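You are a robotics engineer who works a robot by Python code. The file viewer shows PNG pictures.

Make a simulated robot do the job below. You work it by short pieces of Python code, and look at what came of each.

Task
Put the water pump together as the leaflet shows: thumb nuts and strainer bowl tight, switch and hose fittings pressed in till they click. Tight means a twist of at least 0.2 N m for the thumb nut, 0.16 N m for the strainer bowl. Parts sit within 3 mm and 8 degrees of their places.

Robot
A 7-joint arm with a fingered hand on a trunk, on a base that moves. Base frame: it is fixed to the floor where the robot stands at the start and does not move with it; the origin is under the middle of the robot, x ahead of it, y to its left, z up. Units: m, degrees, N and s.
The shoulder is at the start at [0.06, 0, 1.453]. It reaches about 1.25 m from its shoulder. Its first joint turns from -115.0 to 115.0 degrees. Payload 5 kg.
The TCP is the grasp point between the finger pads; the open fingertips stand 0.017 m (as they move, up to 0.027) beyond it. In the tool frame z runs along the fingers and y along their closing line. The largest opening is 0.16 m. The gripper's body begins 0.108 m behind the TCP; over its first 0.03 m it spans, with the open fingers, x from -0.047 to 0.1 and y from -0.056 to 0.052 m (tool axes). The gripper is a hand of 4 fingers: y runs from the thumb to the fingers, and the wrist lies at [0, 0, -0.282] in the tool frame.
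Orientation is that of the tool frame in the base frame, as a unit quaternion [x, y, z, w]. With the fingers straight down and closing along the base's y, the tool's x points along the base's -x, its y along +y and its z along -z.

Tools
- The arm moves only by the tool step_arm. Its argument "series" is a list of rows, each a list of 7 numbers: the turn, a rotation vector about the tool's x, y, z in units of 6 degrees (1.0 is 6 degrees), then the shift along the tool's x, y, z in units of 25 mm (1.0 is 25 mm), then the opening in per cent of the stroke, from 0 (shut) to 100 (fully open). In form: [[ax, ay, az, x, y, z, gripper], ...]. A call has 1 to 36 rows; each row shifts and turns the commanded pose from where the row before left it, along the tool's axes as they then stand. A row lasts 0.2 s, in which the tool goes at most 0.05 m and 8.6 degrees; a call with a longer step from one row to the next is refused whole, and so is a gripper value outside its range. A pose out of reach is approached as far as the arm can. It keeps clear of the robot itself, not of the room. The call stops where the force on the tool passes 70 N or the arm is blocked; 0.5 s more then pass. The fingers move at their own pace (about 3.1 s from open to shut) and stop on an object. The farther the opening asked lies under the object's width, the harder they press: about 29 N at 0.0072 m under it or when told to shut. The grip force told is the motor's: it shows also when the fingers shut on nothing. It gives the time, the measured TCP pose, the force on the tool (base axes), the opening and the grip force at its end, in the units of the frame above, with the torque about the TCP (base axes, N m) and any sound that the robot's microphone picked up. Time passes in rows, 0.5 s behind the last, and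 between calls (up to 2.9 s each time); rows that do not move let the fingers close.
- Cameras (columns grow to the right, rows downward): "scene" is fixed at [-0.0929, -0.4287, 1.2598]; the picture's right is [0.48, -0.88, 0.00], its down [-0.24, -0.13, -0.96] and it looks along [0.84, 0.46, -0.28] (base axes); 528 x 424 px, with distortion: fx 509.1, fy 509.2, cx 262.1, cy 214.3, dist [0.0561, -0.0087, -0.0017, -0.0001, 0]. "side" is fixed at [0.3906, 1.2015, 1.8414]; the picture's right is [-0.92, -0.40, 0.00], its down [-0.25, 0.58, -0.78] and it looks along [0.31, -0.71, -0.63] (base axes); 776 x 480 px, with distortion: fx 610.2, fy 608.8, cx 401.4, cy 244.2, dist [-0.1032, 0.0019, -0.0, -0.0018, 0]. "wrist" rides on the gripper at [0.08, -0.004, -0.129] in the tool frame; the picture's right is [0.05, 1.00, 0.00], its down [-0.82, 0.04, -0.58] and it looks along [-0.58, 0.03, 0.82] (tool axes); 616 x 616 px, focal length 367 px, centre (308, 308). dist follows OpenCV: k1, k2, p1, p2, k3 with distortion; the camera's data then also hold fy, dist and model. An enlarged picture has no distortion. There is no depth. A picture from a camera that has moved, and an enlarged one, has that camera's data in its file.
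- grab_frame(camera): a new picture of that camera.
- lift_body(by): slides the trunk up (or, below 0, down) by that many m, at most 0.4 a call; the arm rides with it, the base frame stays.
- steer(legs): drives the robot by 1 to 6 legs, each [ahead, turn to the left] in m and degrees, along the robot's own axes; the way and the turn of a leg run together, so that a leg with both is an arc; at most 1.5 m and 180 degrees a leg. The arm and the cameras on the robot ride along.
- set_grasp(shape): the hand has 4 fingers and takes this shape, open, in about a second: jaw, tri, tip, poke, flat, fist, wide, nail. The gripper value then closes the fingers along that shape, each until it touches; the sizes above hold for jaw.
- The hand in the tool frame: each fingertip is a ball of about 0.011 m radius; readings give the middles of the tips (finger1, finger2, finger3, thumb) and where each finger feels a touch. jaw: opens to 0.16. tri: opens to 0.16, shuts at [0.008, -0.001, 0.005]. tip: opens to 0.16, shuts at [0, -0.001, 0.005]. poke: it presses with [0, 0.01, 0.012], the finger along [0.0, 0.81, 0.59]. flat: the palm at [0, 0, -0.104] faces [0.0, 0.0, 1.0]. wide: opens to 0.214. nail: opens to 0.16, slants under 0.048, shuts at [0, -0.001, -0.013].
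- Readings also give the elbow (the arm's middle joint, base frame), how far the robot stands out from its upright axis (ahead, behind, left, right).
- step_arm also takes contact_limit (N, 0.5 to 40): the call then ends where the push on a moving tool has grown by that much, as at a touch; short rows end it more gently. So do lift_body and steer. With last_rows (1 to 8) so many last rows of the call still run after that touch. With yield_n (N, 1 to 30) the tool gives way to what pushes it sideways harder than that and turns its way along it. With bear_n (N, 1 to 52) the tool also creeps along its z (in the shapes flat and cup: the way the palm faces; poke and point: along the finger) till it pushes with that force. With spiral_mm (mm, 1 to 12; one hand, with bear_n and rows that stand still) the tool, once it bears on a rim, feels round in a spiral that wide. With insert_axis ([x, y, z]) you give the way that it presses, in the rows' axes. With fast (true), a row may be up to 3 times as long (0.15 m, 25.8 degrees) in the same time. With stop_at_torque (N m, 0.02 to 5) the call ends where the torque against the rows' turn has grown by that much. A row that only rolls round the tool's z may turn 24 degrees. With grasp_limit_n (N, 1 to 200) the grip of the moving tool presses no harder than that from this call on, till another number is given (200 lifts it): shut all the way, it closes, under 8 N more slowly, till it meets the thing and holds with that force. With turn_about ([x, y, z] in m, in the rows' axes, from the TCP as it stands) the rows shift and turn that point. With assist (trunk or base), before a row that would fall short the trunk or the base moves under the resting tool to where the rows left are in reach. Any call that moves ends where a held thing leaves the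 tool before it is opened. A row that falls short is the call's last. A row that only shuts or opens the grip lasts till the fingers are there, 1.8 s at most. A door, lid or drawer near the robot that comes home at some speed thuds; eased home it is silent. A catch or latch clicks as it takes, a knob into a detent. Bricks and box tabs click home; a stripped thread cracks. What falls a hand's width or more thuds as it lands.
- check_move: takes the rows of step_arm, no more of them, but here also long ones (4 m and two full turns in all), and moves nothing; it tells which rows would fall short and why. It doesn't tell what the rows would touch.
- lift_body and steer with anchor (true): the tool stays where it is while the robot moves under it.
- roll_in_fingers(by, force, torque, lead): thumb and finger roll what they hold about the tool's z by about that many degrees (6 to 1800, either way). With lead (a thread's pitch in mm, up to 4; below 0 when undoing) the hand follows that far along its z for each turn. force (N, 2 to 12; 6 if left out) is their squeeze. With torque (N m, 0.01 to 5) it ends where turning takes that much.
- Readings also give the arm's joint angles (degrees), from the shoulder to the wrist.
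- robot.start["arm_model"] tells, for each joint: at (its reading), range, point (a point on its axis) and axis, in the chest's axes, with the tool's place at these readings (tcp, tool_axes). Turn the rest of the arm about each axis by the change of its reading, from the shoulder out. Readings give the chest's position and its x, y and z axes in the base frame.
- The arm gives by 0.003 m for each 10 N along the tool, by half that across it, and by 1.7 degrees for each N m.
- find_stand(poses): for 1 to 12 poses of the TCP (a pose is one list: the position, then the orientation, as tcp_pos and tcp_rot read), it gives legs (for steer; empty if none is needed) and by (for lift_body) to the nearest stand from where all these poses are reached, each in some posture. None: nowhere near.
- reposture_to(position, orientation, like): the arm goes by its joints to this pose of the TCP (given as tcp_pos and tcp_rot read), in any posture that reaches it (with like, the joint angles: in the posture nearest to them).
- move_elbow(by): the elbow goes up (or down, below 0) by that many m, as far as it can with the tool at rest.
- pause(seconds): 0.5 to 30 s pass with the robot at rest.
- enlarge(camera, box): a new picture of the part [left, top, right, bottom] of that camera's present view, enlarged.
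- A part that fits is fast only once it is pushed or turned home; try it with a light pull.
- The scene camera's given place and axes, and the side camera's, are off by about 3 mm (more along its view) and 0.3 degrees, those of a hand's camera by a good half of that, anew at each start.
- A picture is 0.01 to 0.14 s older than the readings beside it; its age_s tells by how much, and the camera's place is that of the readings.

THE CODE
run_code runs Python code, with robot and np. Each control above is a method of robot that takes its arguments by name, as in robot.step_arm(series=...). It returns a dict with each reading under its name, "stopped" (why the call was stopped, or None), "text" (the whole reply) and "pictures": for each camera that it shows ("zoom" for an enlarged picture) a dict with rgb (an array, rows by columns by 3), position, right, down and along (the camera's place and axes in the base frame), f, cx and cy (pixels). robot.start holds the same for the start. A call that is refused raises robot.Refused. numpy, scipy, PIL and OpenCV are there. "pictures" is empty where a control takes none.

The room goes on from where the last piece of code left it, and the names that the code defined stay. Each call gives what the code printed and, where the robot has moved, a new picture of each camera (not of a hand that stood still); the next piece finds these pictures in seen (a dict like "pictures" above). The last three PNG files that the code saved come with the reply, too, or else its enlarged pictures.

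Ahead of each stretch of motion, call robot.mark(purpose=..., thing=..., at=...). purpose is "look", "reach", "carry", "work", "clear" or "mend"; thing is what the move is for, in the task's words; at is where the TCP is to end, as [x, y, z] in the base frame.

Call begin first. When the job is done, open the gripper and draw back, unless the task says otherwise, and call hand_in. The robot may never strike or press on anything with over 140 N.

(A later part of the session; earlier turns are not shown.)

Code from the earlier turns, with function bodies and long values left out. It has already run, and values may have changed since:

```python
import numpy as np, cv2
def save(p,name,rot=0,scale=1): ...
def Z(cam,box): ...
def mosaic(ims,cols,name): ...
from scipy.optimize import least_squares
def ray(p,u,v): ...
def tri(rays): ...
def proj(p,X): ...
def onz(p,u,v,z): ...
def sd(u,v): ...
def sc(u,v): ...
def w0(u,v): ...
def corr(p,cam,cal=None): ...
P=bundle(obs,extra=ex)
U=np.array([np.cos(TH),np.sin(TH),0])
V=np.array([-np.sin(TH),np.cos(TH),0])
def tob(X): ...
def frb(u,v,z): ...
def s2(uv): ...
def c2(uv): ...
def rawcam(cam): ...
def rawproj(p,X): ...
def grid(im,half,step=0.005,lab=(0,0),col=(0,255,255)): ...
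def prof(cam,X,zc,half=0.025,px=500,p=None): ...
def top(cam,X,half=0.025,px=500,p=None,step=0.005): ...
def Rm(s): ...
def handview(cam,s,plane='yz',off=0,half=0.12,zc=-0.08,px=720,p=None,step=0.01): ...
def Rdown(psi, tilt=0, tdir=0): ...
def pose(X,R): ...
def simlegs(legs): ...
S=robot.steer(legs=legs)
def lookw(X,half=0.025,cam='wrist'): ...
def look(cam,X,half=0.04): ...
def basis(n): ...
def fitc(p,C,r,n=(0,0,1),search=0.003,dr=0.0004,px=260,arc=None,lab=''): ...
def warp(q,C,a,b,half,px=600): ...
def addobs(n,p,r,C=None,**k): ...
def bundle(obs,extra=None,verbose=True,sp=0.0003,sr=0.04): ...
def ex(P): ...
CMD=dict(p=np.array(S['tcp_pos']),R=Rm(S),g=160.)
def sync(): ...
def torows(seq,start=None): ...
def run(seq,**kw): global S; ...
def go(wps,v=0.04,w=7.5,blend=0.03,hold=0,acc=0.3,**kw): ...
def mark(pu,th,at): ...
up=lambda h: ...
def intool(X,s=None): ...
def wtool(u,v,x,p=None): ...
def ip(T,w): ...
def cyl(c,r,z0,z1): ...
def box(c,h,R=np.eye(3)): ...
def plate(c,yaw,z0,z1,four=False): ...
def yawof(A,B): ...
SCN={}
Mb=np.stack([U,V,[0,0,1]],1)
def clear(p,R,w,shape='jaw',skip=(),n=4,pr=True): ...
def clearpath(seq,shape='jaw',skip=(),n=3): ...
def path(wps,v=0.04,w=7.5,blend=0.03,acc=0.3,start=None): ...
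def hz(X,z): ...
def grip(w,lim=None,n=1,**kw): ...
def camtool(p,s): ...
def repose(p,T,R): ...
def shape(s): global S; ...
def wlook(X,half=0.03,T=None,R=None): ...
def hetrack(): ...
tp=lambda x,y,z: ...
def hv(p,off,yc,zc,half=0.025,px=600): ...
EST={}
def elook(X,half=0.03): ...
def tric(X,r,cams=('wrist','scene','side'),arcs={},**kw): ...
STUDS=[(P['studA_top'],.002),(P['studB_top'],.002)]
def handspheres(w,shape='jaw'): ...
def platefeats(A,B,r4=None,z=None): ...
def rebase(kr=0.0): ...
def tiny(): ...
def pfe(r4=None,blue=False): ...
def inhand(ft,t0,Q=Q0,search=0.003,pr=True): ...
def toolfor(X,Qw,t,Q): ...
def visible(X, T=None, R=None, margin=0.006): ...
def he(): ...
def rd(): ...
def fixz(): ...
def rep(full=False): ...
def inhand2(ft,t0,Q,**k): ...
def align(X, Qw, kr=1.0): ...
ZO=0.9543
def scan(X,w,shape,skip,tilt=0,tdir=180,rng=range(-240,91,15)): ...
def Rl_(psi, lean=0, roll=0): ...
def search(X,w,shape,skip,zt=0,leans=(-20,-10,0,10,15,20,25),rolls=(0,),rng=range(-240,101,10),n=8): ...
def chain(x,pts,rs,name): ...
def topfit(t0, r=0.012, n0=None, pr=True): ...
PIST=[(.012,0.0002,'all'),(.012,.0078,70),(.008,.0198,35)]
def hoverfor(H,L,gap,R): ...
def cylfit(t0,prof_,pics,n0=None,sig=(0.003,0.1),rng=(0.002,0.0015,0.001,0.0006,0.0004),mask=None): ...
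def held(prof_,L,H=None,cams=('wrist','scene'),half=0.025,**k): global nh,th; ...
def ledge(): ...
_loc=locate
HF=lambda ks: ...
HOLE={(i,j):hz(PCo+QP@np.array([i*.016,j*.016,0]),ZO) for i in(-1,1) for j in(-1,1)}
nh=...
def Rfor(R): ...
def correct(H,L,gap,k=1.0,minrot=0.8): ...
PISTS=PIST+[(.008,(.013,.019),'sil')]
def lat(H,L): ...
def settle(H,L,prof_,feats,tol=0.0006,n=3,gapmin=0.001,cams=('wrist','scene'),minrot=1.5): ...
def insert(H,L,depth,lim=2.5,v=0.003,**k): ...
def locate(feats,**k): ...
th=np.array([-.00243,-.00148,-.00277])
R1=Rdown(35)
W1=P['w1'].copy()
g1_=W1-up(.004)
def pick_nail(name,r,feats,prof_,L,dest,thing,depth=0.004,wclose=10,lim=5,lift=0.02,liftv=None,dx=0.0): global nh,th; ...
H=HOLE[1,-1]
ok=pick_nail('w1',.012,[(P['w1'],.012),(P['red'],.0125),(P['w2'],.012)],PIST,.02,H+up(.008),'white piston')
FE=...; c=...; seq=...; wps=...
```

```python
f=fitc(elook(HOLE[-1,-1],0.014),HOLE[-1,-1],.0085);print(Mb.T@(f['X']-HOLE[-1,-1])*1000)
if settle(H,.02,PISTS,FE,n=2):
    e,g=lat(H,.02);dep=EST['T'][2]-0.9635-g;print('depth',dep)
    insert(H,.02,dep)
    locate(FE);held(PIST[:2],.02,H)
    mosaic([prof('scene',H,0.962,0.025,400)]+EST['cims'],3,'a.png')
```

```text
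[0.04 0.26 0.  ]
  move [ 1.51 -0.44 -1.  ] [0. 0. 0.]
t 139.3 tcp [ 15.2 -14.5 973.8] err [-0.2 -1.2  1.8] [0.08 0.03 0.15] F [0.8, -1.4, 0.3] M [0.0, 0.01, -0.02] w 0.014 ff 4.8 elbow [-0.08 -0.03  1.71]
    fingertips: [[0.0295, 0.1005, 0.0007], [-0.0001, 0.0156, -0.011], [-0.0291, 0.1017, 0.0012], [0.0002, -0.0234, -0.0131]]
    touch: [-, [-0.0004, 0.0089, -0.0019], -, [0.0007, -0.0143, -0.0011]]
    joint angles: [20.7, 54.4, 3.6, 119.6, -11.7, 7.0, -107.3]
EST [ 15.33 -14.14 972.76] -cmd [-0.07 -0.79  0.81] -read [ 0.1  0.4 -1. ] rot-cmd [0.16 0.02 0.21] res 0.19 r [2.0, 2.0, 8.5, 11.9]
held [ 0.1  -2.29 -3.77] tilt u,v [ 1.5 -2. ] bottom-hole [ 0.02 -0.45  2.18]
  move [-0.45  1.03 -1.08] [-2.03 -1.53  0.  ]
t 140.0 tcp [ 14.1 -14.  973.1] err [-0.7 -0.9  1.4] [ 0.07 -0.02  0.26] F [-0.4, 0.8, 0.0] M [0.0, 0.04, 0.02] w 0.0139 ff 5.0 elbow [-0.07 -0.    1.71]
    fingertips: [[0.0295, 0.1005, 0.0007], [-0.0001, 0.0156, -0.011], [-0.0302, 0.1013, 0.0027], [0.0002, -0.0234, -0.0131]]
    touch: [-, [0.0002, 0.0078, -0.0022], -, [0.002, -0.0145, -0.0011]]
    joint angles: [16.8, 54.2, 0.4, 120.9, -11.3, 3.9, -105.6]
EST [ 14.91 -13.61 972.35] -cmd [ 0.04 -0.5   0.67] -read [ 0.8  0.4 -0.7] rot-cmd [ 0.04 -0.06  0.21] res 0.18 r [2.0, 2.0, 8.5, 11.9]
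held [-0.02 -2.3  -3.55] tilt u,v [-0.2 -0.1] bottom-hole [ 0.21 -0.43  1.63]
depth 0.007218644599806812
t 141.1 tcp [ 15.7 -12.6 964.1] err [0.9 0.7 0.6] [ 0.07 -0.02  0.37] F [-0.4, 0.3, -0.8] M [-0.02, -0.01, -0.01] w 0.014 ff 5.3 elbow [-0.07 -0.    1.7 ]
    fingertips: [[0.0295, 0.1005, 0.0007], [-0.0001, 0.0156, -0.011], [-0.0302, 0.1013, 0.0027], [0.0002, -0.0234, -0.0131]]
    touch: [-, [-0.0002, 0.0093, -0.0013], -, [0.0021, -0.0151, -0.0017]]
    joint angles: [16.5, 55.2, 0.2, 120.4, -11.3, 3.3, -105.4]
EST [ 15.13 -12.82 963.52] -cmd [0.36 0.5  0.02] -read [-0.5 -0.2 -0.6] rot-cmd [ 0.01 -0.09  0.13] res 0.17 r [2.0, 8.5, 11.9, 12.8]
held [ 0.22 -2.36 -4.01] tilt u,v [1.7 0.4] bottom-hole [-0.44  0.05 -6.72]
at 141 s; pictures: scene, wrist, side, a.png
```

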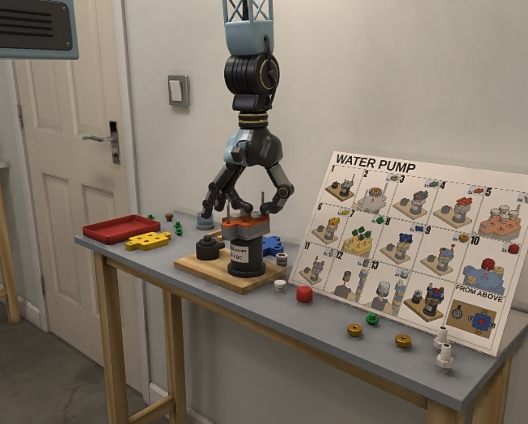

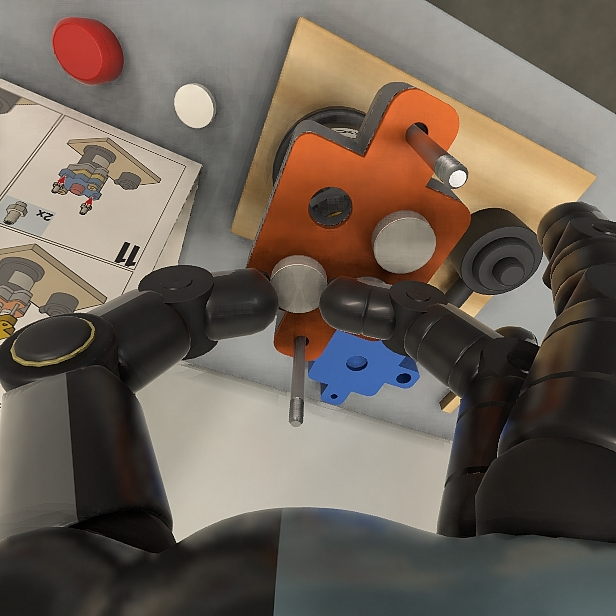

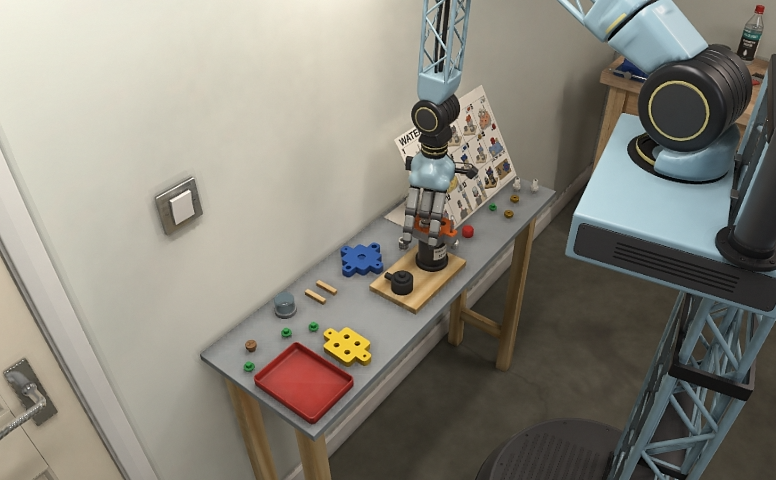

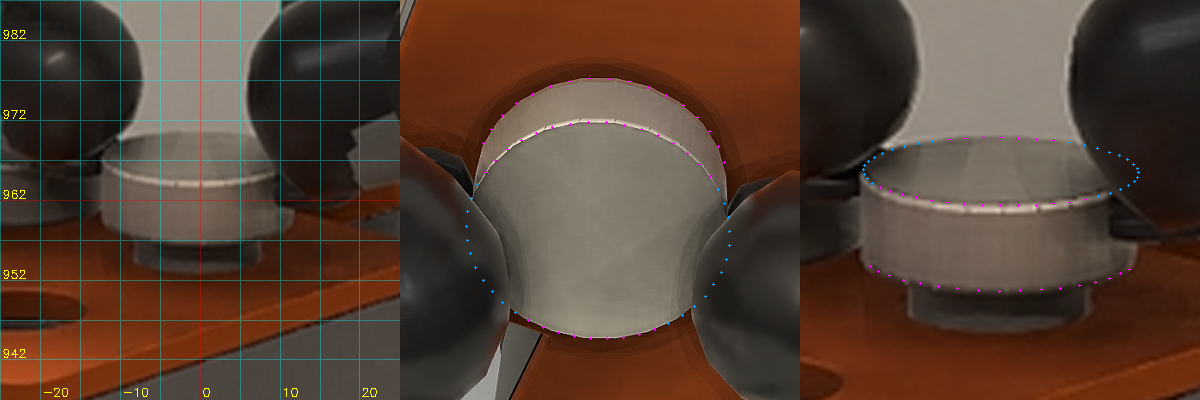

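```python
rebase()
mark('clear','white piston',CMD['p']+up(0.06))
grip(31,200,n=1)
SCN['p1m']=cyl(tob(HOLE[1,-1]),.012,ZO,ZO+.008)
SCN['stack']=plate((-.0005,.0007),0,.9235,ZO)
W2=P['w2'].copy();g2_=W2-up(.004)
res=[]
for y in range(112,152,3):
    for l in(2,4,6,8,10,13):
        for r in(0,2,4):
            R=Rl_(y,l,r);c=clear(g2_+R[:,1]*.001,R,31,'nail',skip=['w2','table'],n=3);res.append((c[0][0],y,l,r,c))
res.sort(key=lambda o:-o[0]+o[3]*.3)
for o in res[:8]: print(o[1:])
mosaic([prof('scene',H,0.962,0.025,400)],1,'a.png')
```

```text
t 142.5 tcp [ 15.7 -12.6 964.1] err [0.5 0.2 0.6] [ 0.07 -0.02  0.37] F [-0.9, 0.4, 0.0] M [0.0, 0.0, -0.02] w 0.0303 ff 0.0 elbow [-0.07 -0.    1.7 ]
    mean force: [0.06, 0.21, 0.02]
    fingertips: [[0.03, 0.1237, -0.014], [-0.0001, 0.0262, -0.0109], [-0.0302, 0.1233, -0.014], [0.0003, -0.0291, -0.0144]]
    joint angles: [16.5, 55.2, 0.2, 120.4, -11.3, 3.3, -105.4]
(133, 10, 4, [(12.3, 'board', 'th_1'), (12.6, 'leaflet', 'th_2'), (15.6, 'red', 'f2_2')])
(133, 8, 4, [(12.2, 'board', 'th_1'), (13.3, 'leaflet', 'th_2'), (14.6, 'stack', 'palm')])
(130, 6, 4, [(11.8, 'stack', 'palm'), (11.9, 'leaflet', 'th_2'), (12.9, 'board', 'th_1')])
(136, 10, 4, [(11.6, 'board', 'th_1'), (13.1, 'red', 'f2_1'), (14.6, 'leaflet', 'th_2')])
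(133, 13, 4, [(11.5, 'leaflet', 'th_2'), (12.5, 'board', 'th_1'), (14.8, 'red', 'f2_1')])
(136, 8, 4, [(11.5, 'board', 'th_1'), (13.7, 'flange', 'th_0'), (13.7, 'red', 'f2_1')])
(130, 8, 2, [(10.8, 'leaflet', 'th_2'), (11.2, 'board', 'th_1'), (12.1, 'stack', 'palm')])
(133, 6, 4, [(11.3, 'stack', 'palm'), (12.1, 'board', 'th_1'), (14.0, 'leaflet', 'th_2')])
at 143 s; pictures: scene, wrist, side, a.png
```

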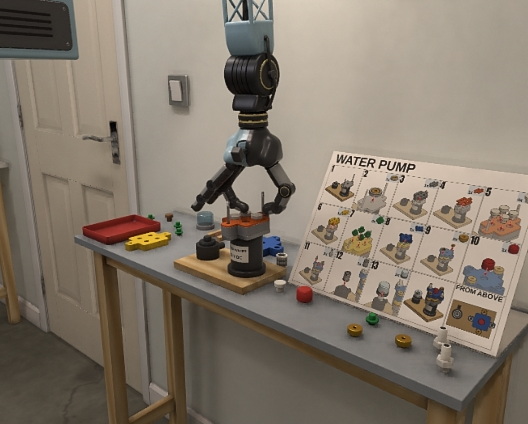

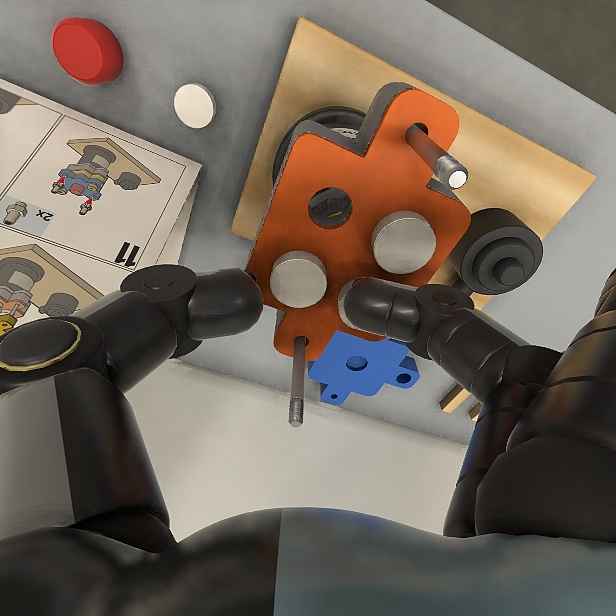

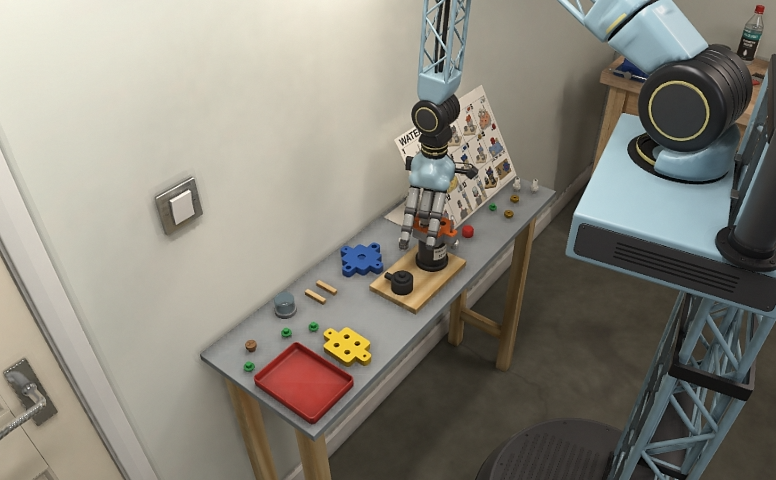

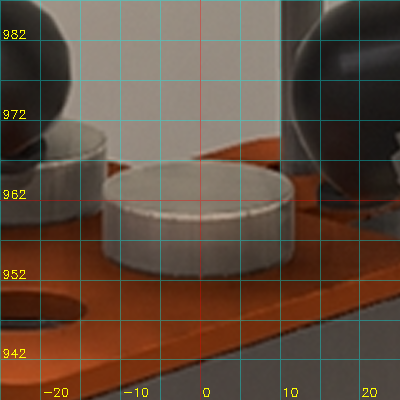

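```python
R2=Rl_(131,8,2);g2_=W2-up(.004)+R2[:,1]*.001
for h in(0.014,0.03,0.05,0.07,0.09,0.11,0.13,0.16):
    best=[]
    for du in np.arange(-.04,.011,.005):
        for dv in np.arange(-.035,.011,.005):
            c=clear(g2_+up(h)+U*du+V*dv,R2,31,'nail',skip=['table'],n=1)[0];best.append((min(c[0],14)-np.hypot(du,dv)*100,round(du*1000),round(dv*1000),c))
    print(h,max(best)[1:],clear(g2_+up(h),R2,31,'nail',skip=['table'],n=1))
tiny()
```

```text
0.014 (0, 0, (12.9, 'flange', 'th_0')) [(12.9, 'flange', 'th_0')]
0.03 (0, -5, (14.7, 'flange', 'th_0')) [(10.4, 'flange', 'th_0')]
0.05 (0, -5, (15.4, 'flange', 'th_1')) [(10.7, 'flange', 'th_1')]
0.07 (0, -5, (16.1, 'stack', 'th_1')) [(11.4, 'stack', 'th_1')]
0.09 (0, 0, (13.6, 'stack', 'th_1')) [(13.6, 'stack', 'th_1')]
0.11 (0, 0, (18.2, 'stack', 'th_1')) [(18.2, 'stack', 'th_1')]
0.13 (0, 0, (30.6, 'stack', 'th_1')) [(30.6, 'stack', 'th_1')]
0.16 (0, 0, (52.6, 'studB', 'th_1')) [(52.6, 'studB', 'th_1')]
at 143 s; pictures: z.png
```

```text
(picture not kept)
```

```python
wps=[(CMD['p']+up(0.04),),(frb(0.005,-0.05,1.05),Rdown(60)),(g2_+up(0.17)-V*0.006,R2),(g2_+up(0.05)-V*0.004,),(g2_+up(0.014),)]
seq=path(wps,v=[.025,.04,.04,.03,.012],w=8.2,blend=[0.015,0.03,0.03,0.02]);c=clearpath(seq,'nail',n=4);print(len(seq),c)
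r=robot.check_move(series=torows(seq));print(r['text'])
mark('reach','white piston',g2_)
if c[0][0]>5 and r['text'].startswith('every row'):
    run(seq);F2=[(P['w2'],.012),(P['red'],.0125)];locate(F2);mosaic(EST['ims'],4,'a.png')
```

```text
25 [(6.8, 'p11', 'f2_2', 0), (10.2, 'pm1', 'f2_2', 0), (10.9, 'table', 'sq2', 24), (11.5, 'flange', 'th_0', 23)]
would fall short: row 17 (row 17: joint 7 at its end (1 is at the shoulder); short by 0.004 m and 5.0 degrees; another posture of the arm reaches the last pose; with assist the robot looks for a place from which the rows are in reach)
fingertips at the last pose, as now bent (base frame): [[0.668, -0.083, 0.856], [0.741, -0.011, 0.861], [0.641, -0.03, 0.865], [0.79, 0.014, 0.866]]
at 143 s; pictures: scene, wrist, side
```

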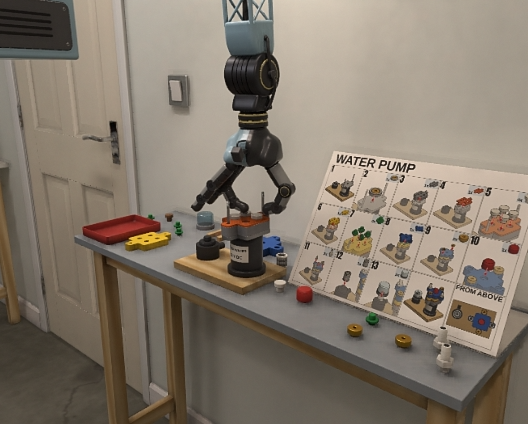

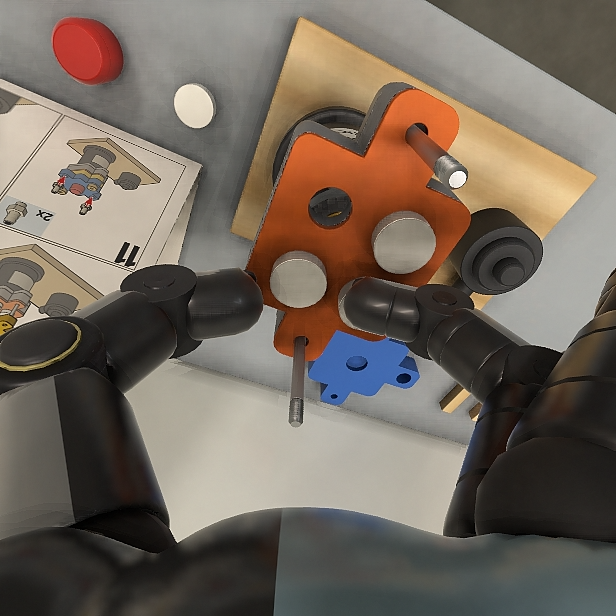

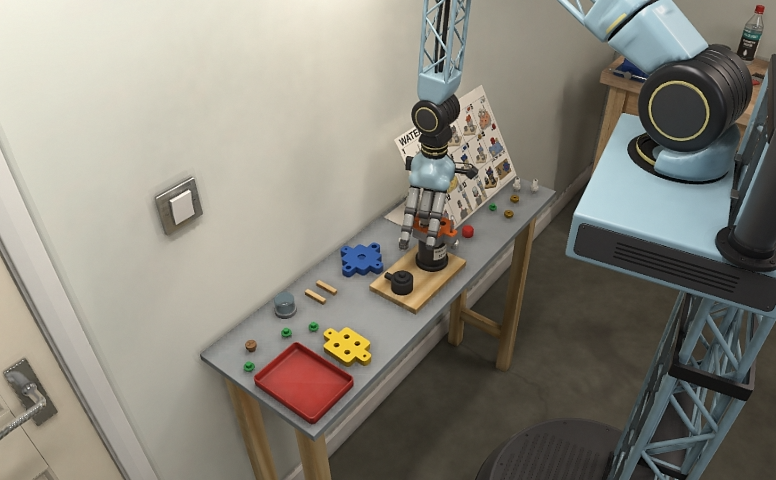

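```python
R2=Rl_(-229,8,2)
wps=[(CMD['p']+up(0.035),),(frb(0.005,-0.02,1.045),Rdown(-25)),(frb(0.0,-0.06,1.055),Rdown(-140)),(g2_+up(0.17)-V*0.006,R2),(g2_+up(0.05)-V*0.004,),(g2_+up(0.014),)]
seq=path(wps,v=[.025,.04,.04,.04,.03,.012],w=8.4,blend=[0.015,0.02,0.02,0.03,0.02]);c=clearpath(seq,'nail',n=5);print(len(seq),c)
rows=torows(seq)
def checkseq(seq):
    if len(seq)>36: seq=seq[1::2]+([seq[-1]] if len(seq)%2 else [])
    r=robot.check_move(series=torows(seq));print(r['text'].split('\n')[0]);return r['text'].startswith('every row')
if c[0][0]>5 and checkseq(seq):
    run(seq);F2=[(P['w2'],.012),(P['red'],.0125)];locate(F2);mosaic(EST['ims'],4,'a.png')
```

```text
42 [(6.9, 'p11', 'f2_2', 0), (10.3, 'pm1', 'f2_2', 0), (10.9, 'table', 'sq2', 41), (11.5, 'flange', 'th_0', 40), (11.7, 'p1m', 'th_2', 0)]
every row is in reach
t 151.8 tcp [ -3.1 -98.1 849.1] err [ 0.9 -0.4 -1. ] [-0.21  0.12 -0.04] F [-0.3, -1.1, 0.3] M [0.0, 0.02, -0.03] w 0.0304 ff 0.2 elbow [-0.01  0.08  1.54]
    fingertips: [[0.03, 0.1237, -0.014], [-0.0001, 0.0262, -0.0109], [-0.0301, 0.1221, -0.0132], [0.0002, -0.0293, -0.0132]]
    joint angles: [4.3, 75.3, -27.7, 108.1, 84.9, 33.9, 50.8]
EST [ -2.9  -97.51 849.27] -cmd [ 1.13  0.22 -0.81] -read [0.2 0.6 0.2] rot-cmd [-0.17  0.17  0.04] res 0.0 r [12.7]
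at 152 s; pictures: scene, wrist, side, a.png
```

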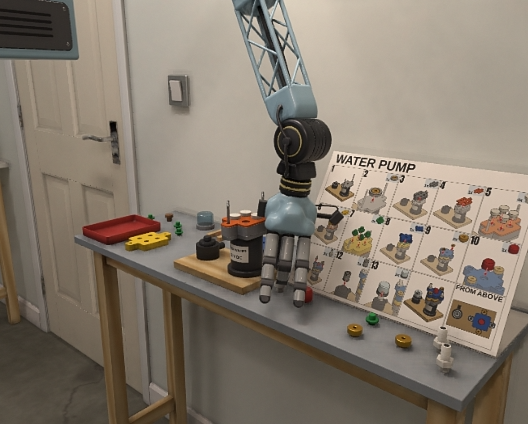

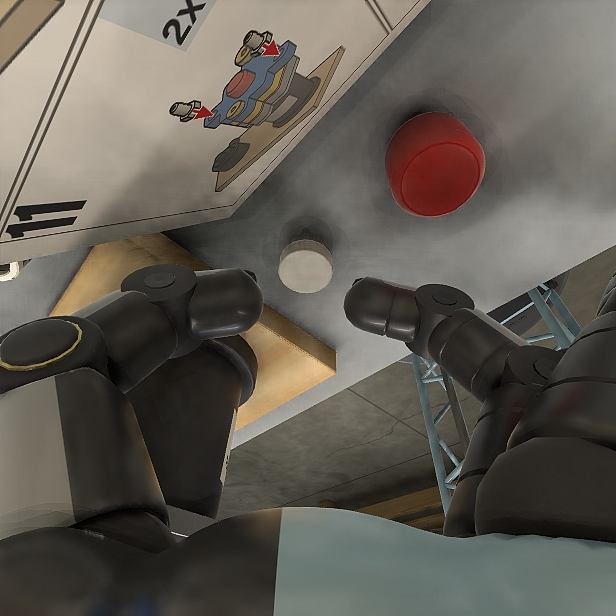

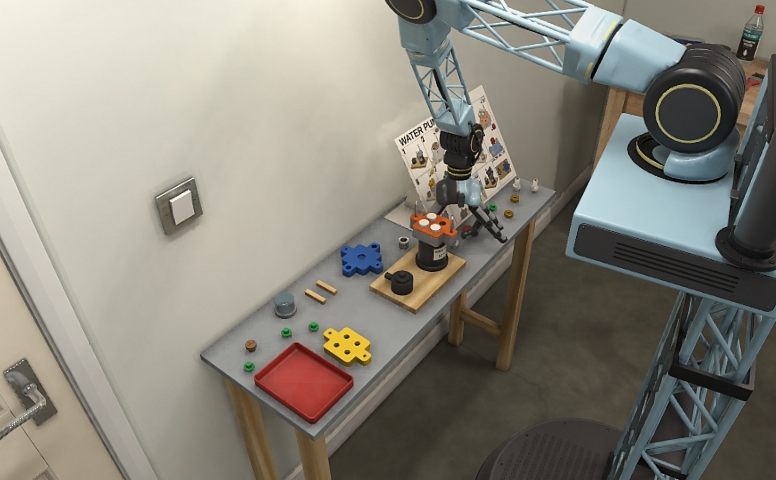

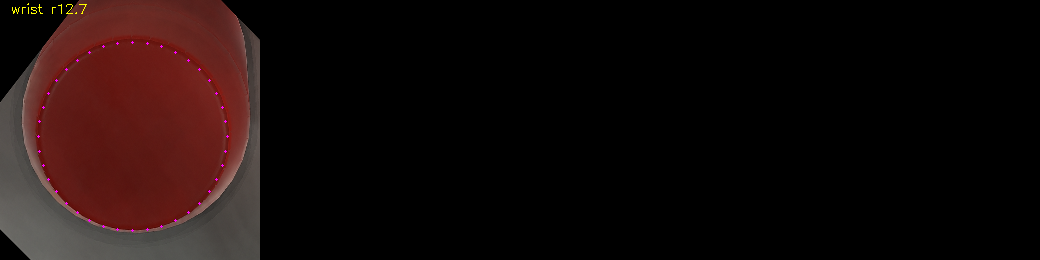

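```python
print(visible(P['w2'],rd(),Rm(S),0.003))
_loc(F2);a=EST['ims']
H=HOLE[-1,-1]
def pick_nail(name,r,feats,prof_,L,dest,thing,depth=0.004,wclose=10,lim=5,lift=0.02,liftv=None,dx=0.0):
    global th,nh
    X=P[name];rebase();g=X-up(depth)+CMD['R'][:,1]*0.001+CMD['R'][:,0]*dx
    go([(g+up(0.007),),(g,)],v=[.005,.004],blend=0.002,contact_limit=3)
    if S['stopped']: fixz()
    T,R=_loc(feats);e=T-g;print('  off',np.round(R.T@e*1000,2))
    if np.linalg.norm(e)>0.0016: return False
    rebase();grip(wclose,lim,n=2)
    mark('carry',thing,dest)
    go([(CMD['p']+(up(lift) if liftv is None else liftv),)],v=0.008)
    th=R.T@(X-T);nh=R.T@up(1);held(prof_,L,cams=('wrist',))
    return S['finger_force']>1.5 and not S['stopped']
if np.linalg.norm(EST['T']-rd())<0.003:
    ok=pick_nail('w2',.012,F2,PIST,.02,H+up(.008),'white piston',liftv=up(0.02)-V*0.003);print(ok)
mosaic(a+EST['ims']+EST['cims'],5,'a.png')
```

```text
True
EST [ -2.47 -97.63 850.39] -cmd [1.56 0.1  0.31] -read [0.6 0.5 1.3] rot-cmd [-0.15  0.17  0.15] res 0.05 r [12.0, 12.7]
t 153.1 tcp [ -5.8 -99.  836.7] err [-1.7 -1.3  0.6] [-0.1   0.07  0.21] F [-0.2, -0.4, 0.0] M [0.0, 0.04, -0.03] w 0.0304 ff 0.0 elbow [-0.01  0.07  1.53]
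    fingertips: [[0.03, 0.1237, -0.014], [-0.0001, 0.0262, -0.0109], [-0.0301, 0.1221, -0.0132], [0.0002, -0.0293, -0.0132]]
    joint angles: [4.9, 76.7, -26.9, 107.1, 85.9, 33.2, 49.9]
EST [ -4.27 -97.83 836.16] -cmd [-0.24 -0.11  0.08] -read [ 1.5  1.2 -0.5] rot-cmd [-0.11  0.15  0.07] res 0.02 r [11.8, 12.7]
  off [-0.09  0.25 -0.07]
t 154.6 tcp [ -5.7 -99.  836.6] err [-1.4 -1.2  0.4] [-0.1   0.08  0.05] F [1.0, -1.0, 1.3] M [-0.03, 0.0, 0.01] w 0.0156 ff 4.7 elbow [-0.01  0.07  1.53]
    mean force: [0.21, 0.02, 0.34]
    fingertips: [[0.03, 0.1081, -0.0031], [0.0003, 0.017, -0.0123], [-0.0305, 0.1119, -0.004], [-0.0003, -0.0213, -0.0132]]
    touch: [-, [0.0025, 0.0097, -0.003], -, [-0.0017, -0.0134, -0.0024]]
    joint angles: [5.0, 76.7, -26.8, 107.1, 85.9, 33.2, 49.8]
t 155.7 tcp [  -6.1 -101.   856.5] err [-1.9 -0.1  0.3] [-0.1   0.08  0.05] F [-0.1, 0.0, -0.1] M [0.0, 0.02, -0.01] w 0.0152 ff 5.5 elbow [-0.01  0.08  1.55]
    fingertips: [[0.0301, 0.1, 0.0018], [0.0003, 0.017, -0.0123], [-0.0305, 0.1, 0.002], [-0.0003, -0.0213, -0.0132]]
    touch: [-, [0.0026, 0.0091, -0.0024], -, [-0.0017, -0.0141, -0.0021]]
    joint angles: [4.8, 74.6, -27.6, 108.7, 84.5, 33.6, 50.4]
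held [-0.8  -1.67 -3.51] tilt u,v [-1.  -0.1]
True
at 156 s; pictures: scene, wrist, side, a.png
```

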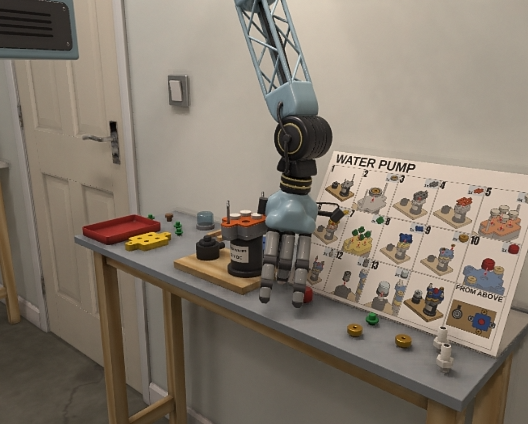

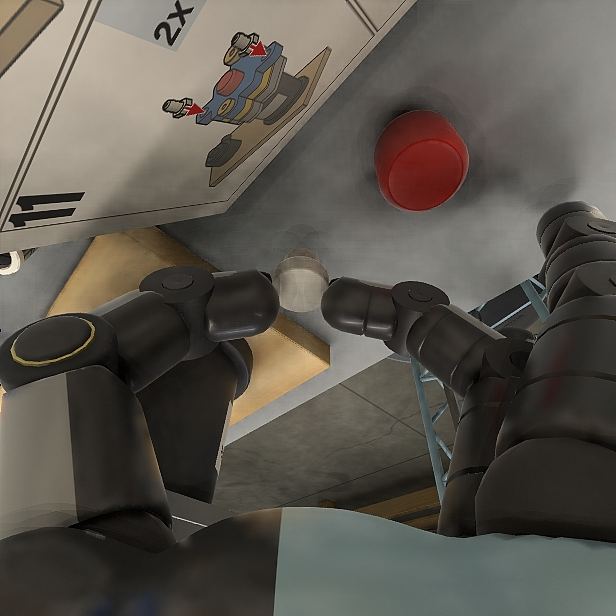

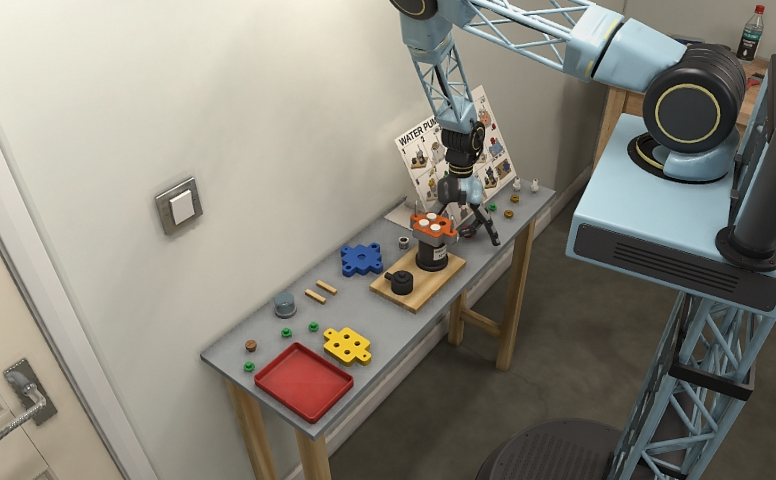

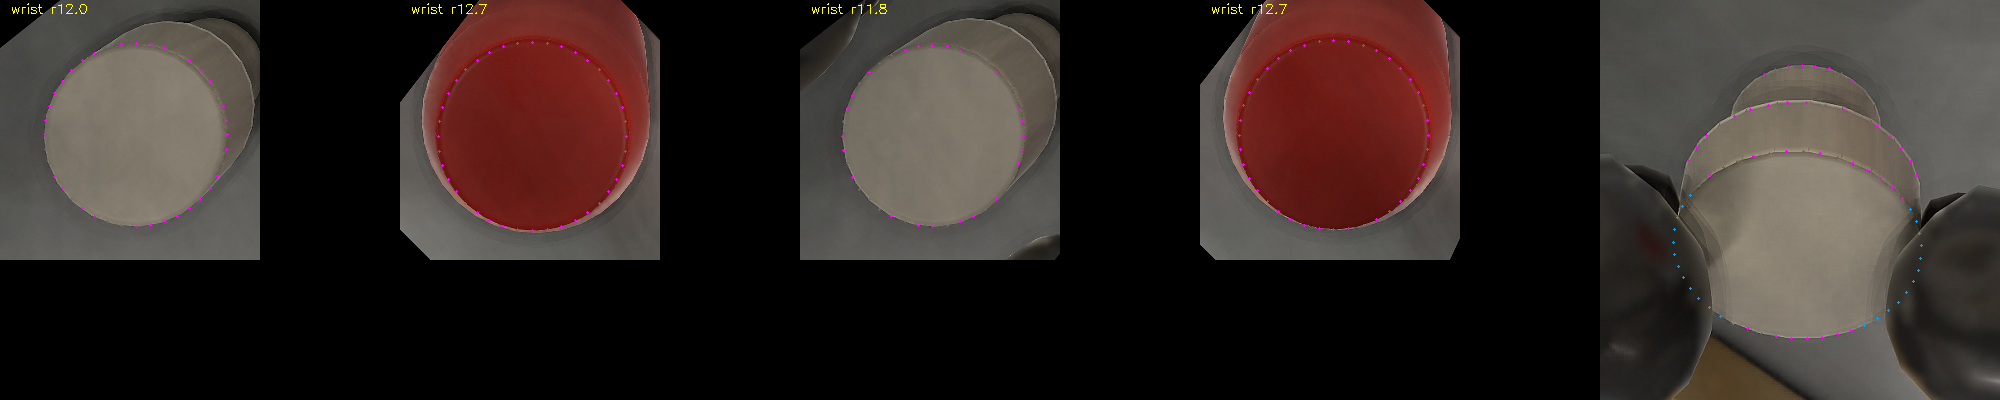

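```python
SCN.pop('w2')
Rp=Rfor(Rl_(-182,8,2));Th=hoverfor(H,.020,0.004,Rp)
wps=[(g2_+up(0.07)-V*0.006,),(g2_+up(0.17)-V*0.006,),(frb(-0.01,-0.07,1.04),Rl_(-205,8,2)),(hz(Th,1.035),Rp),(Th,)]
seq=path(wps,v=[.025,.035,.035,.035,.02],blend=[0.02,0.02,0.02,0.025]);c=clearpath([(a,b,24) for a,b,_ in seq],'nail',n=4,skip=['table']);print(len(seq),c)
print(clear(Th-up(.011),Rp,31,'nail'))
if c[0][0]>6:
    run(seq)
    FE=STUDS+[(P['red'],.0127),(P['screen'],.0096)]
    locate(FE);held(PISTS,.02,H,cams=('wrist',));a=EST['cims']
    mosaic(a+EST['ims'],4,'a.png');mosaic([look('scene',H+up(.01),0.03)['rgb'],look('side',H+up(.01),0.03)['rgb']],2,'b.png')
```

```text
16 [(13.5, 'flange', 'th_0', 0), (14.3, 'pm1', 'th_2', 15), (14.3, 'stack', 'th_0', 0), (19.4, 'leaflet', 'th_1', 0)]
[(3.4, 'pm1', 'th_2'), (10.8, 'p11', 'th_2'), (11.0, 'stack', 'f2_2'), (18.5, 'p1m', 'th_2')]
t 159.3 tcp [-18.  -17.8 974.3] err [-1.7 -0.9 -0.4] [-0.21  0.13  0.17] F [0.5, 0.1, 0.3] M [0.0, 0.01, 0.0] w 0.0151 ff 4.9 elbow [-0.06  0.17  1.67]
    fingertips: [[0.0301, 0.1, 0.0018], [0.0003, 0.017, -0.0123], [-0.0299, 0.099, 0.0021], [-0.0003, -0.0213, -0.0132]]
    touch: [-, [0.003, 0.0106, -0.0031], -, [-0.0009, -0.0139, -0.0016]]
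    joint angles: [-8.2, 60.5, -29.3, 118.6, 64.0, 29.8, 29.7]
EST [-16.55 -15.84 972.79] -cmd [-0.25  1.09 -1.89] -read [ 1.4  2.  -1.5] rot-cmd [-0.2   0.26 -0.06] res 0.03 r [2.0, 12.8]
held [ 0.48 -1.61 -5.51] tilt u,v [-1.7  1.4] bottom-hole [1.94 0.45 3.9 ]
at 159 s; pictures: scene, wrist, side, a.png, b.png
```

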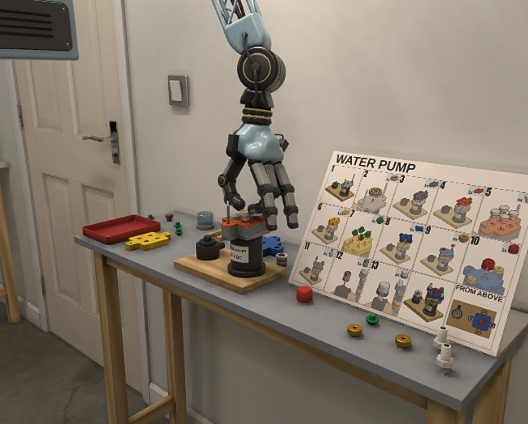

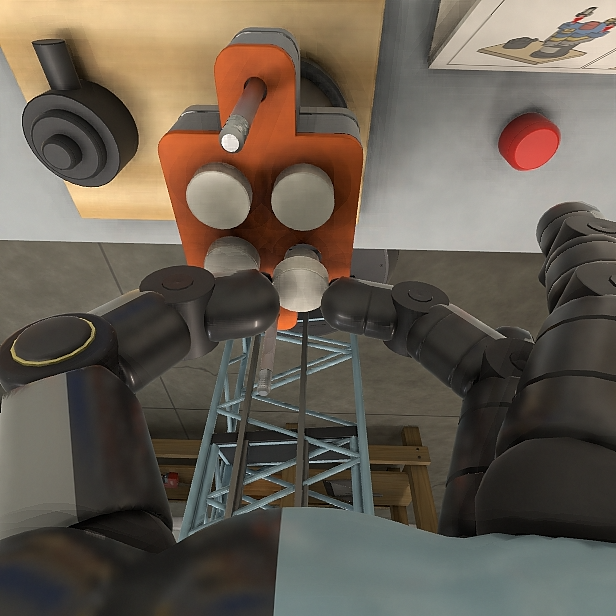

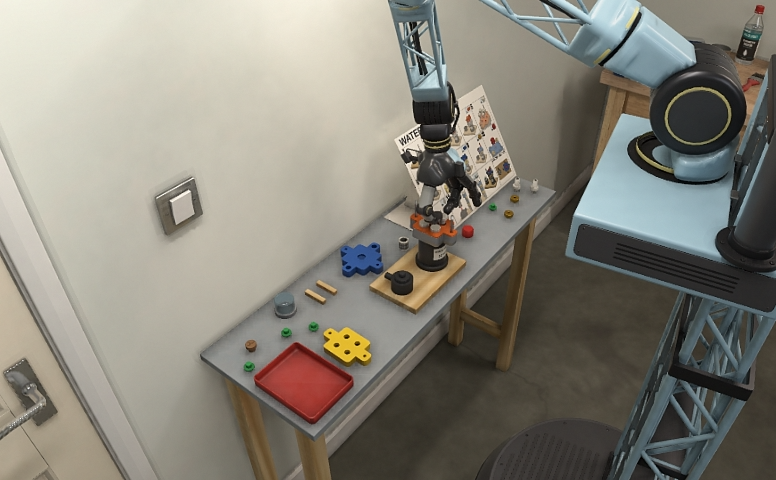

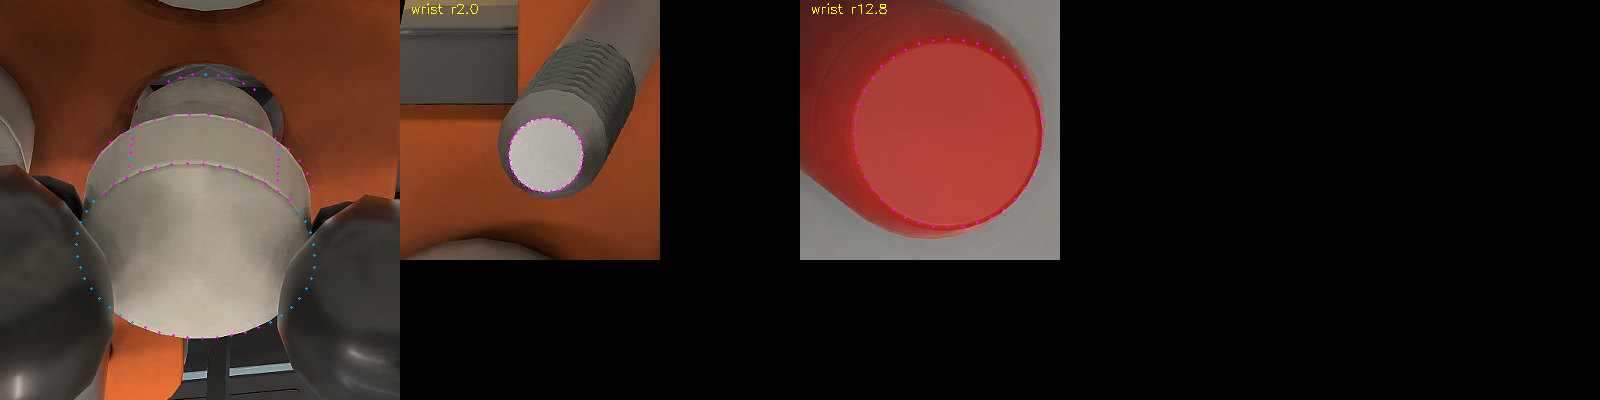

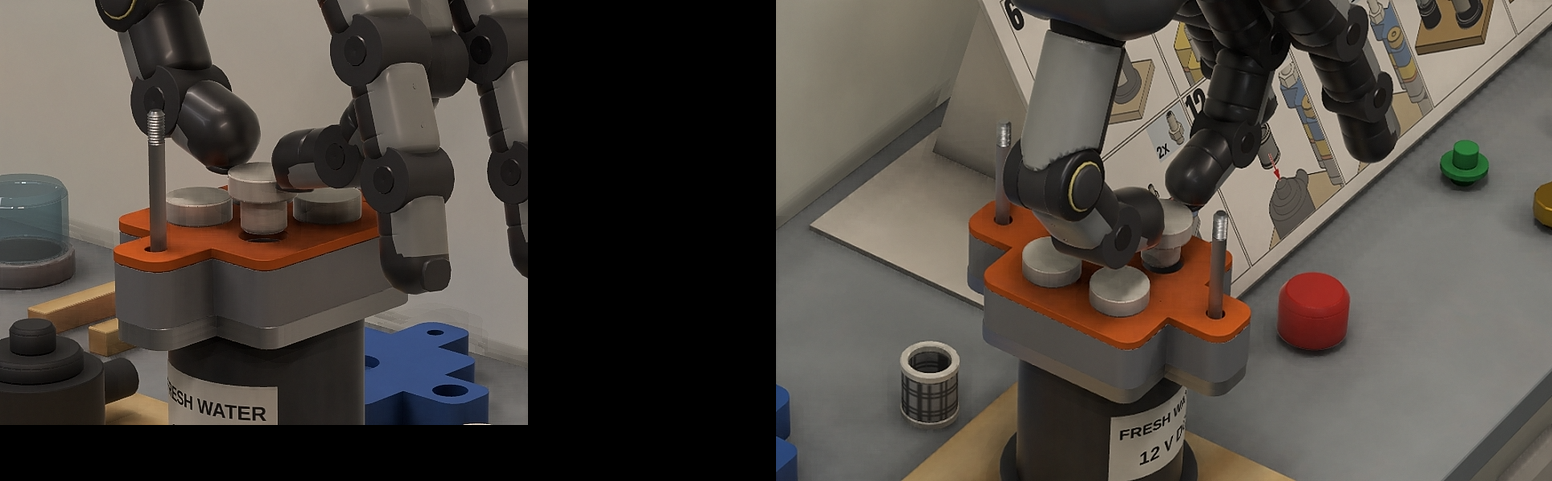

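```python
_cyl=cylfit
def cylfit(t0,prof_,pics,n0=None,sig=(0.003,0.1),rng=(0.002,0.0015,0.001,0.0006,0.0004)):
    X=np.array(t0,float);n=np.array([0,0,1.]) if n0 is None else np.array(n0,float);X0=X.copy();n00=n.copy()
    Q=[corr(p,p['cam']) for p in pics];G=[cv2.GaussianBlur(np.log(q['rgb'].astype(np.float32)+12),(0,0),1.0) for q in Q]
    def pts(X,n,q):
        view=q['position']-X;view-=n*(view@n);view/=np.linalg.norm(view);s=np.cross(n,view);Ps=[];Ts=[]
        for ft in prof_:
            r,dz,part=ft[:3]
            if len(ft)>3 and q['cam'] not in ft[3]: continue
            if part=='sil':
                if q['cam']=='wrist' and len(ft)==3: continue
                for sg in(-1,1):
                    for z in np.linspace(dz[0],dz[1],6): Ps.append(X-n*z+s*sg*r);Ts.append(n)
                continue
            th_=np.linspace(0,2*np.pi,48,endpoint=False) if part=='all' else np.radians(np.linspace(-part,part,max(5,int(part/4))))
            for t in th_: e=view*np.cos(t)+s*np.sin(t);Ps.append(X-n*dz+e*r);Ts.append(np.cross(n,e))
        return np.array(Ps),np.array(Ts)
    Tt,Rt=EST.get('Tm',CMD['p']),EST.get('Rm',CMD['R'])
    tips=[(Tt+Rt@np.array(t),r) for t,r in zip(S['fingertips'],(.0115,.0115,.0115,.0135))]
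    ft_=np.array(S['fingertips']);sp,nm=handspheres((ft_[1,1]-ft_[3,1])*1000-22.6,S['shape'])
    tips+=[(Tt+Rt@s[:3],s[3]*.85) for s,k in zip(sp,nm) if k in('f2_1','f2_2','th_1','th_2')]
    def hidden(P_,q):
        d=P_-q['position'];L=np.linalg.norm(d,axis=1);d=d/L[:,None];h=np.zeros(len(P_),bool)
        for c,r in tips:
            s=np.clip(d@(c-q['position']),0,L+.002);h|=np.linalg.norm(q['position']+d*s[:,None]-c,axis=1)<r+.0007
        return h
    for rg in rng:
        meas=[]
        for q,g in zip(Q,G):
            P_,Tn=pts(X,n,q);uv=proj(q,P_);t=proj(q,P_+Tn*1e-4)-uv;t/=np.linalg.norm(t,axis=1)[:,None]+1e-12;nn=np.stack([-t[:,1],t[:,0]],1)
            sc_=q['f']/np.linalg.norm(X-q['position']);ds=np.linspace(-1,1,61)*max(rg*sc_,2.5)
            xy=(uv[:,None]+ds[None,:,None]*nn[:,None]-.5).astype(np.float32)
            pr=cv2.remap(g,xy[...,0],xy[...,1],cv2.INTER_CUBIC);gr=np.linalg.norm(np.gradient(pr,axis=1),axis=-1)/(ds[1]-ds[0])
            gr=gr*np.exp(-.5*(np.linspace(-1,1,61)/0.8)**2);k=gr.argmax(1)
            ok=(k>0)&(k<60)&(gr.max(1)>0.01)&~hidden(P_,q)
            meas.append((uv+ds[k][:,None]*nn,nn,ok,sc_))
        a,b=basis(n)
        def upd(y): m=n+a*y[3]+b*y[4];return X+y[:3],m/np.linalg.norm(m)
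        def res(y):
            Xn,nn_=upd(y);r=[]
            for q,(m,nv,ok,sc_) in zip(Q,meas):
                P_,_=pts(Xn,nn_,q);r+=list((((proj(q,P_)-m)*nv).sum(1)/sc_/max(0.00012,0.5/sc_,rg*.2))[ok])
            return np.r_[r,(Xn-X0)/sig[0],(nn_-n00)/sig[1]]
        s=least_squares(res,np.zeros(5),x_scale=[.001]*3+[.05]*2,loss='cauchy',f_scale=1.0);X,n=upd(s.x)
    ims=[]
    for q,m in zip(Q,meas):
        P_,_=pts(X,n,q);uv=proj(q,P_);c=uv.mean(0);h=np.abs(uv-c).max()*1.45;k=400/(2*h)
        im=cv2.warpAffine(q['rgb'],np.array([[k,0,200-k*(c[0]-.5)],[0,k,200-k*(c[1]-.5)]]),(400,400),flags=cv2.INTER_CUBIC)
        for p,o in zip((uv-c)*k+200,m[2]): cv2.circle(im,(int(round(p[0])),int(round(p[1]))),1,(255,0,255) if o else (0,160,255),-1)
        ims.append(im)
    EST['cims']=ims
    return X,n
C3=('wrist','scene','side')
PISTS=[(.012,0.0003,'all'),(.012,.0077,70),(.0078,.0195,35),(.008,(.014,.0185),'sil')]
held(PISTS,.02,H,cams=C3);held(PISTS,.02,H,cams=C3);mosaic(EST['cims'],3,'a.png')
```

```text
held [-0.03 -1.66 -4.8 ] tilt u,v [-1.1 -0.4] bottom-hole [1.12 1.18 3.27]
held [-0.06 -1.65 -4.77] tilt u,v [-1.1 -0.3] bottom-hole [1.07 1.13 3.24]
at 159 s; pictures: a.png
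```

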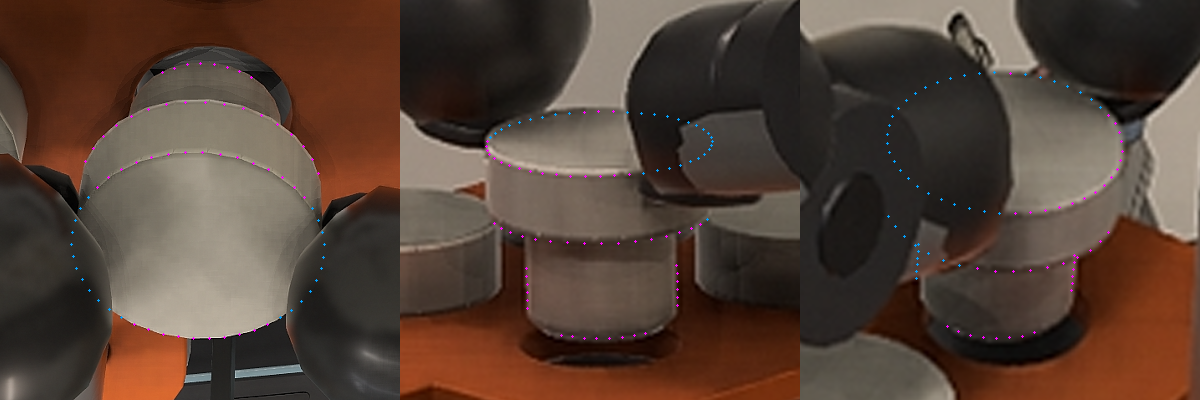

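```python
if settle(H,.02,PISTS,FE,n=2,cams=C3,minrot=2.5):
    e,g=lat(H,.02);dep=0.0065
    insert(H,.02,dep)
    locate(FE);held(PISTS[:2],.02,H,cams=C3)
mosaic([prof('scene',H,0.962,0.025,400)]+EST['cims'],4,'a.png')
```

```text
move [-1.07 -1.13 -1.24] [0. 0. 0.]
t 159.8 tcp [-19.  -19.4 972.8] err [-1.4 -2.5  1.3] [-0.2   0.01  0.16] F [0.3, 0.1, 0.0] M [0.0, 0.0, 0.0] w 0.0151 ff 5.0 elbow [-0.06  0.17  1.67]
    fingertips: [[0.0301, 0.1, 0.0018], [0.0003, 0.017, -0.0123], [-0.0299, 0.099, 0.0021], [-0.0003, -0.0213, -0.0132]]
    touch: [-, [0.0029, 0.0096, -0.0027], -, [-0.0008, -0.0139, -0.0021]]
    joint angles: [-7.8, 60.5, -29.1, 118.7, 64.3, 29.4, 29.3]
EST [-17.81 -17.45 971.88] -cmd [ 1.2   1.98 -0.92] -read [ 1.2  2.  -0.9] rot-cmd [-0.2   0.14 -0.09] res 0.03 r [2.0, 12.8]
held [-0.04 -1.82 -4.89] tilt u,v [-0.6 -0.6] bottom-hole [-0.32 -0.19  2.45]
t 160.9 tcp [-19.9 -18.6 970.8] err [-2.3 -1.3  7.9] [-0.2   0.01  0.16] F [-1.8, 0.5, 0.0] M [0.01, -0.01, -0.04] w 0.0152 ff 5.2 elbow [-0.06  0.17  1.66]
    fingertips: [[0.0301, 0.1, 0.0018], [0.0003, 0.017, -0.0123], [-0.0299, 0.099, 0.0021], [-0.0003, -0.0213, -0.0132]]
    touch: [-, [0.0022, 0.01, -0.0018], -, [0.002, -0.0134, -0.0019]]
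    joint angles: [-7.7, 60.6, -28.9, 118.7, 64.4, 29.3, 29.2]
    stopped in row 3: the force on the tool changed by as much as was asked; the commanded pose now lies on the row's line, as far along as the tool got
EST [-17.91 -17.03 970.13] -cmd [-0.33  0.28 -0.67] -read [ 2.   1.6 -0.7] rot-cmd [-0.23  0.12 -0.09] res 0.03 r [2.0, 12.8]
held [ 0.23 -1.67 -4.92] tilt u,v [-1.7 -0.4] bottom-hole [0.24 0.   0.7 ]
at 161 s; pictures: scene, wrist, side, a.png
```

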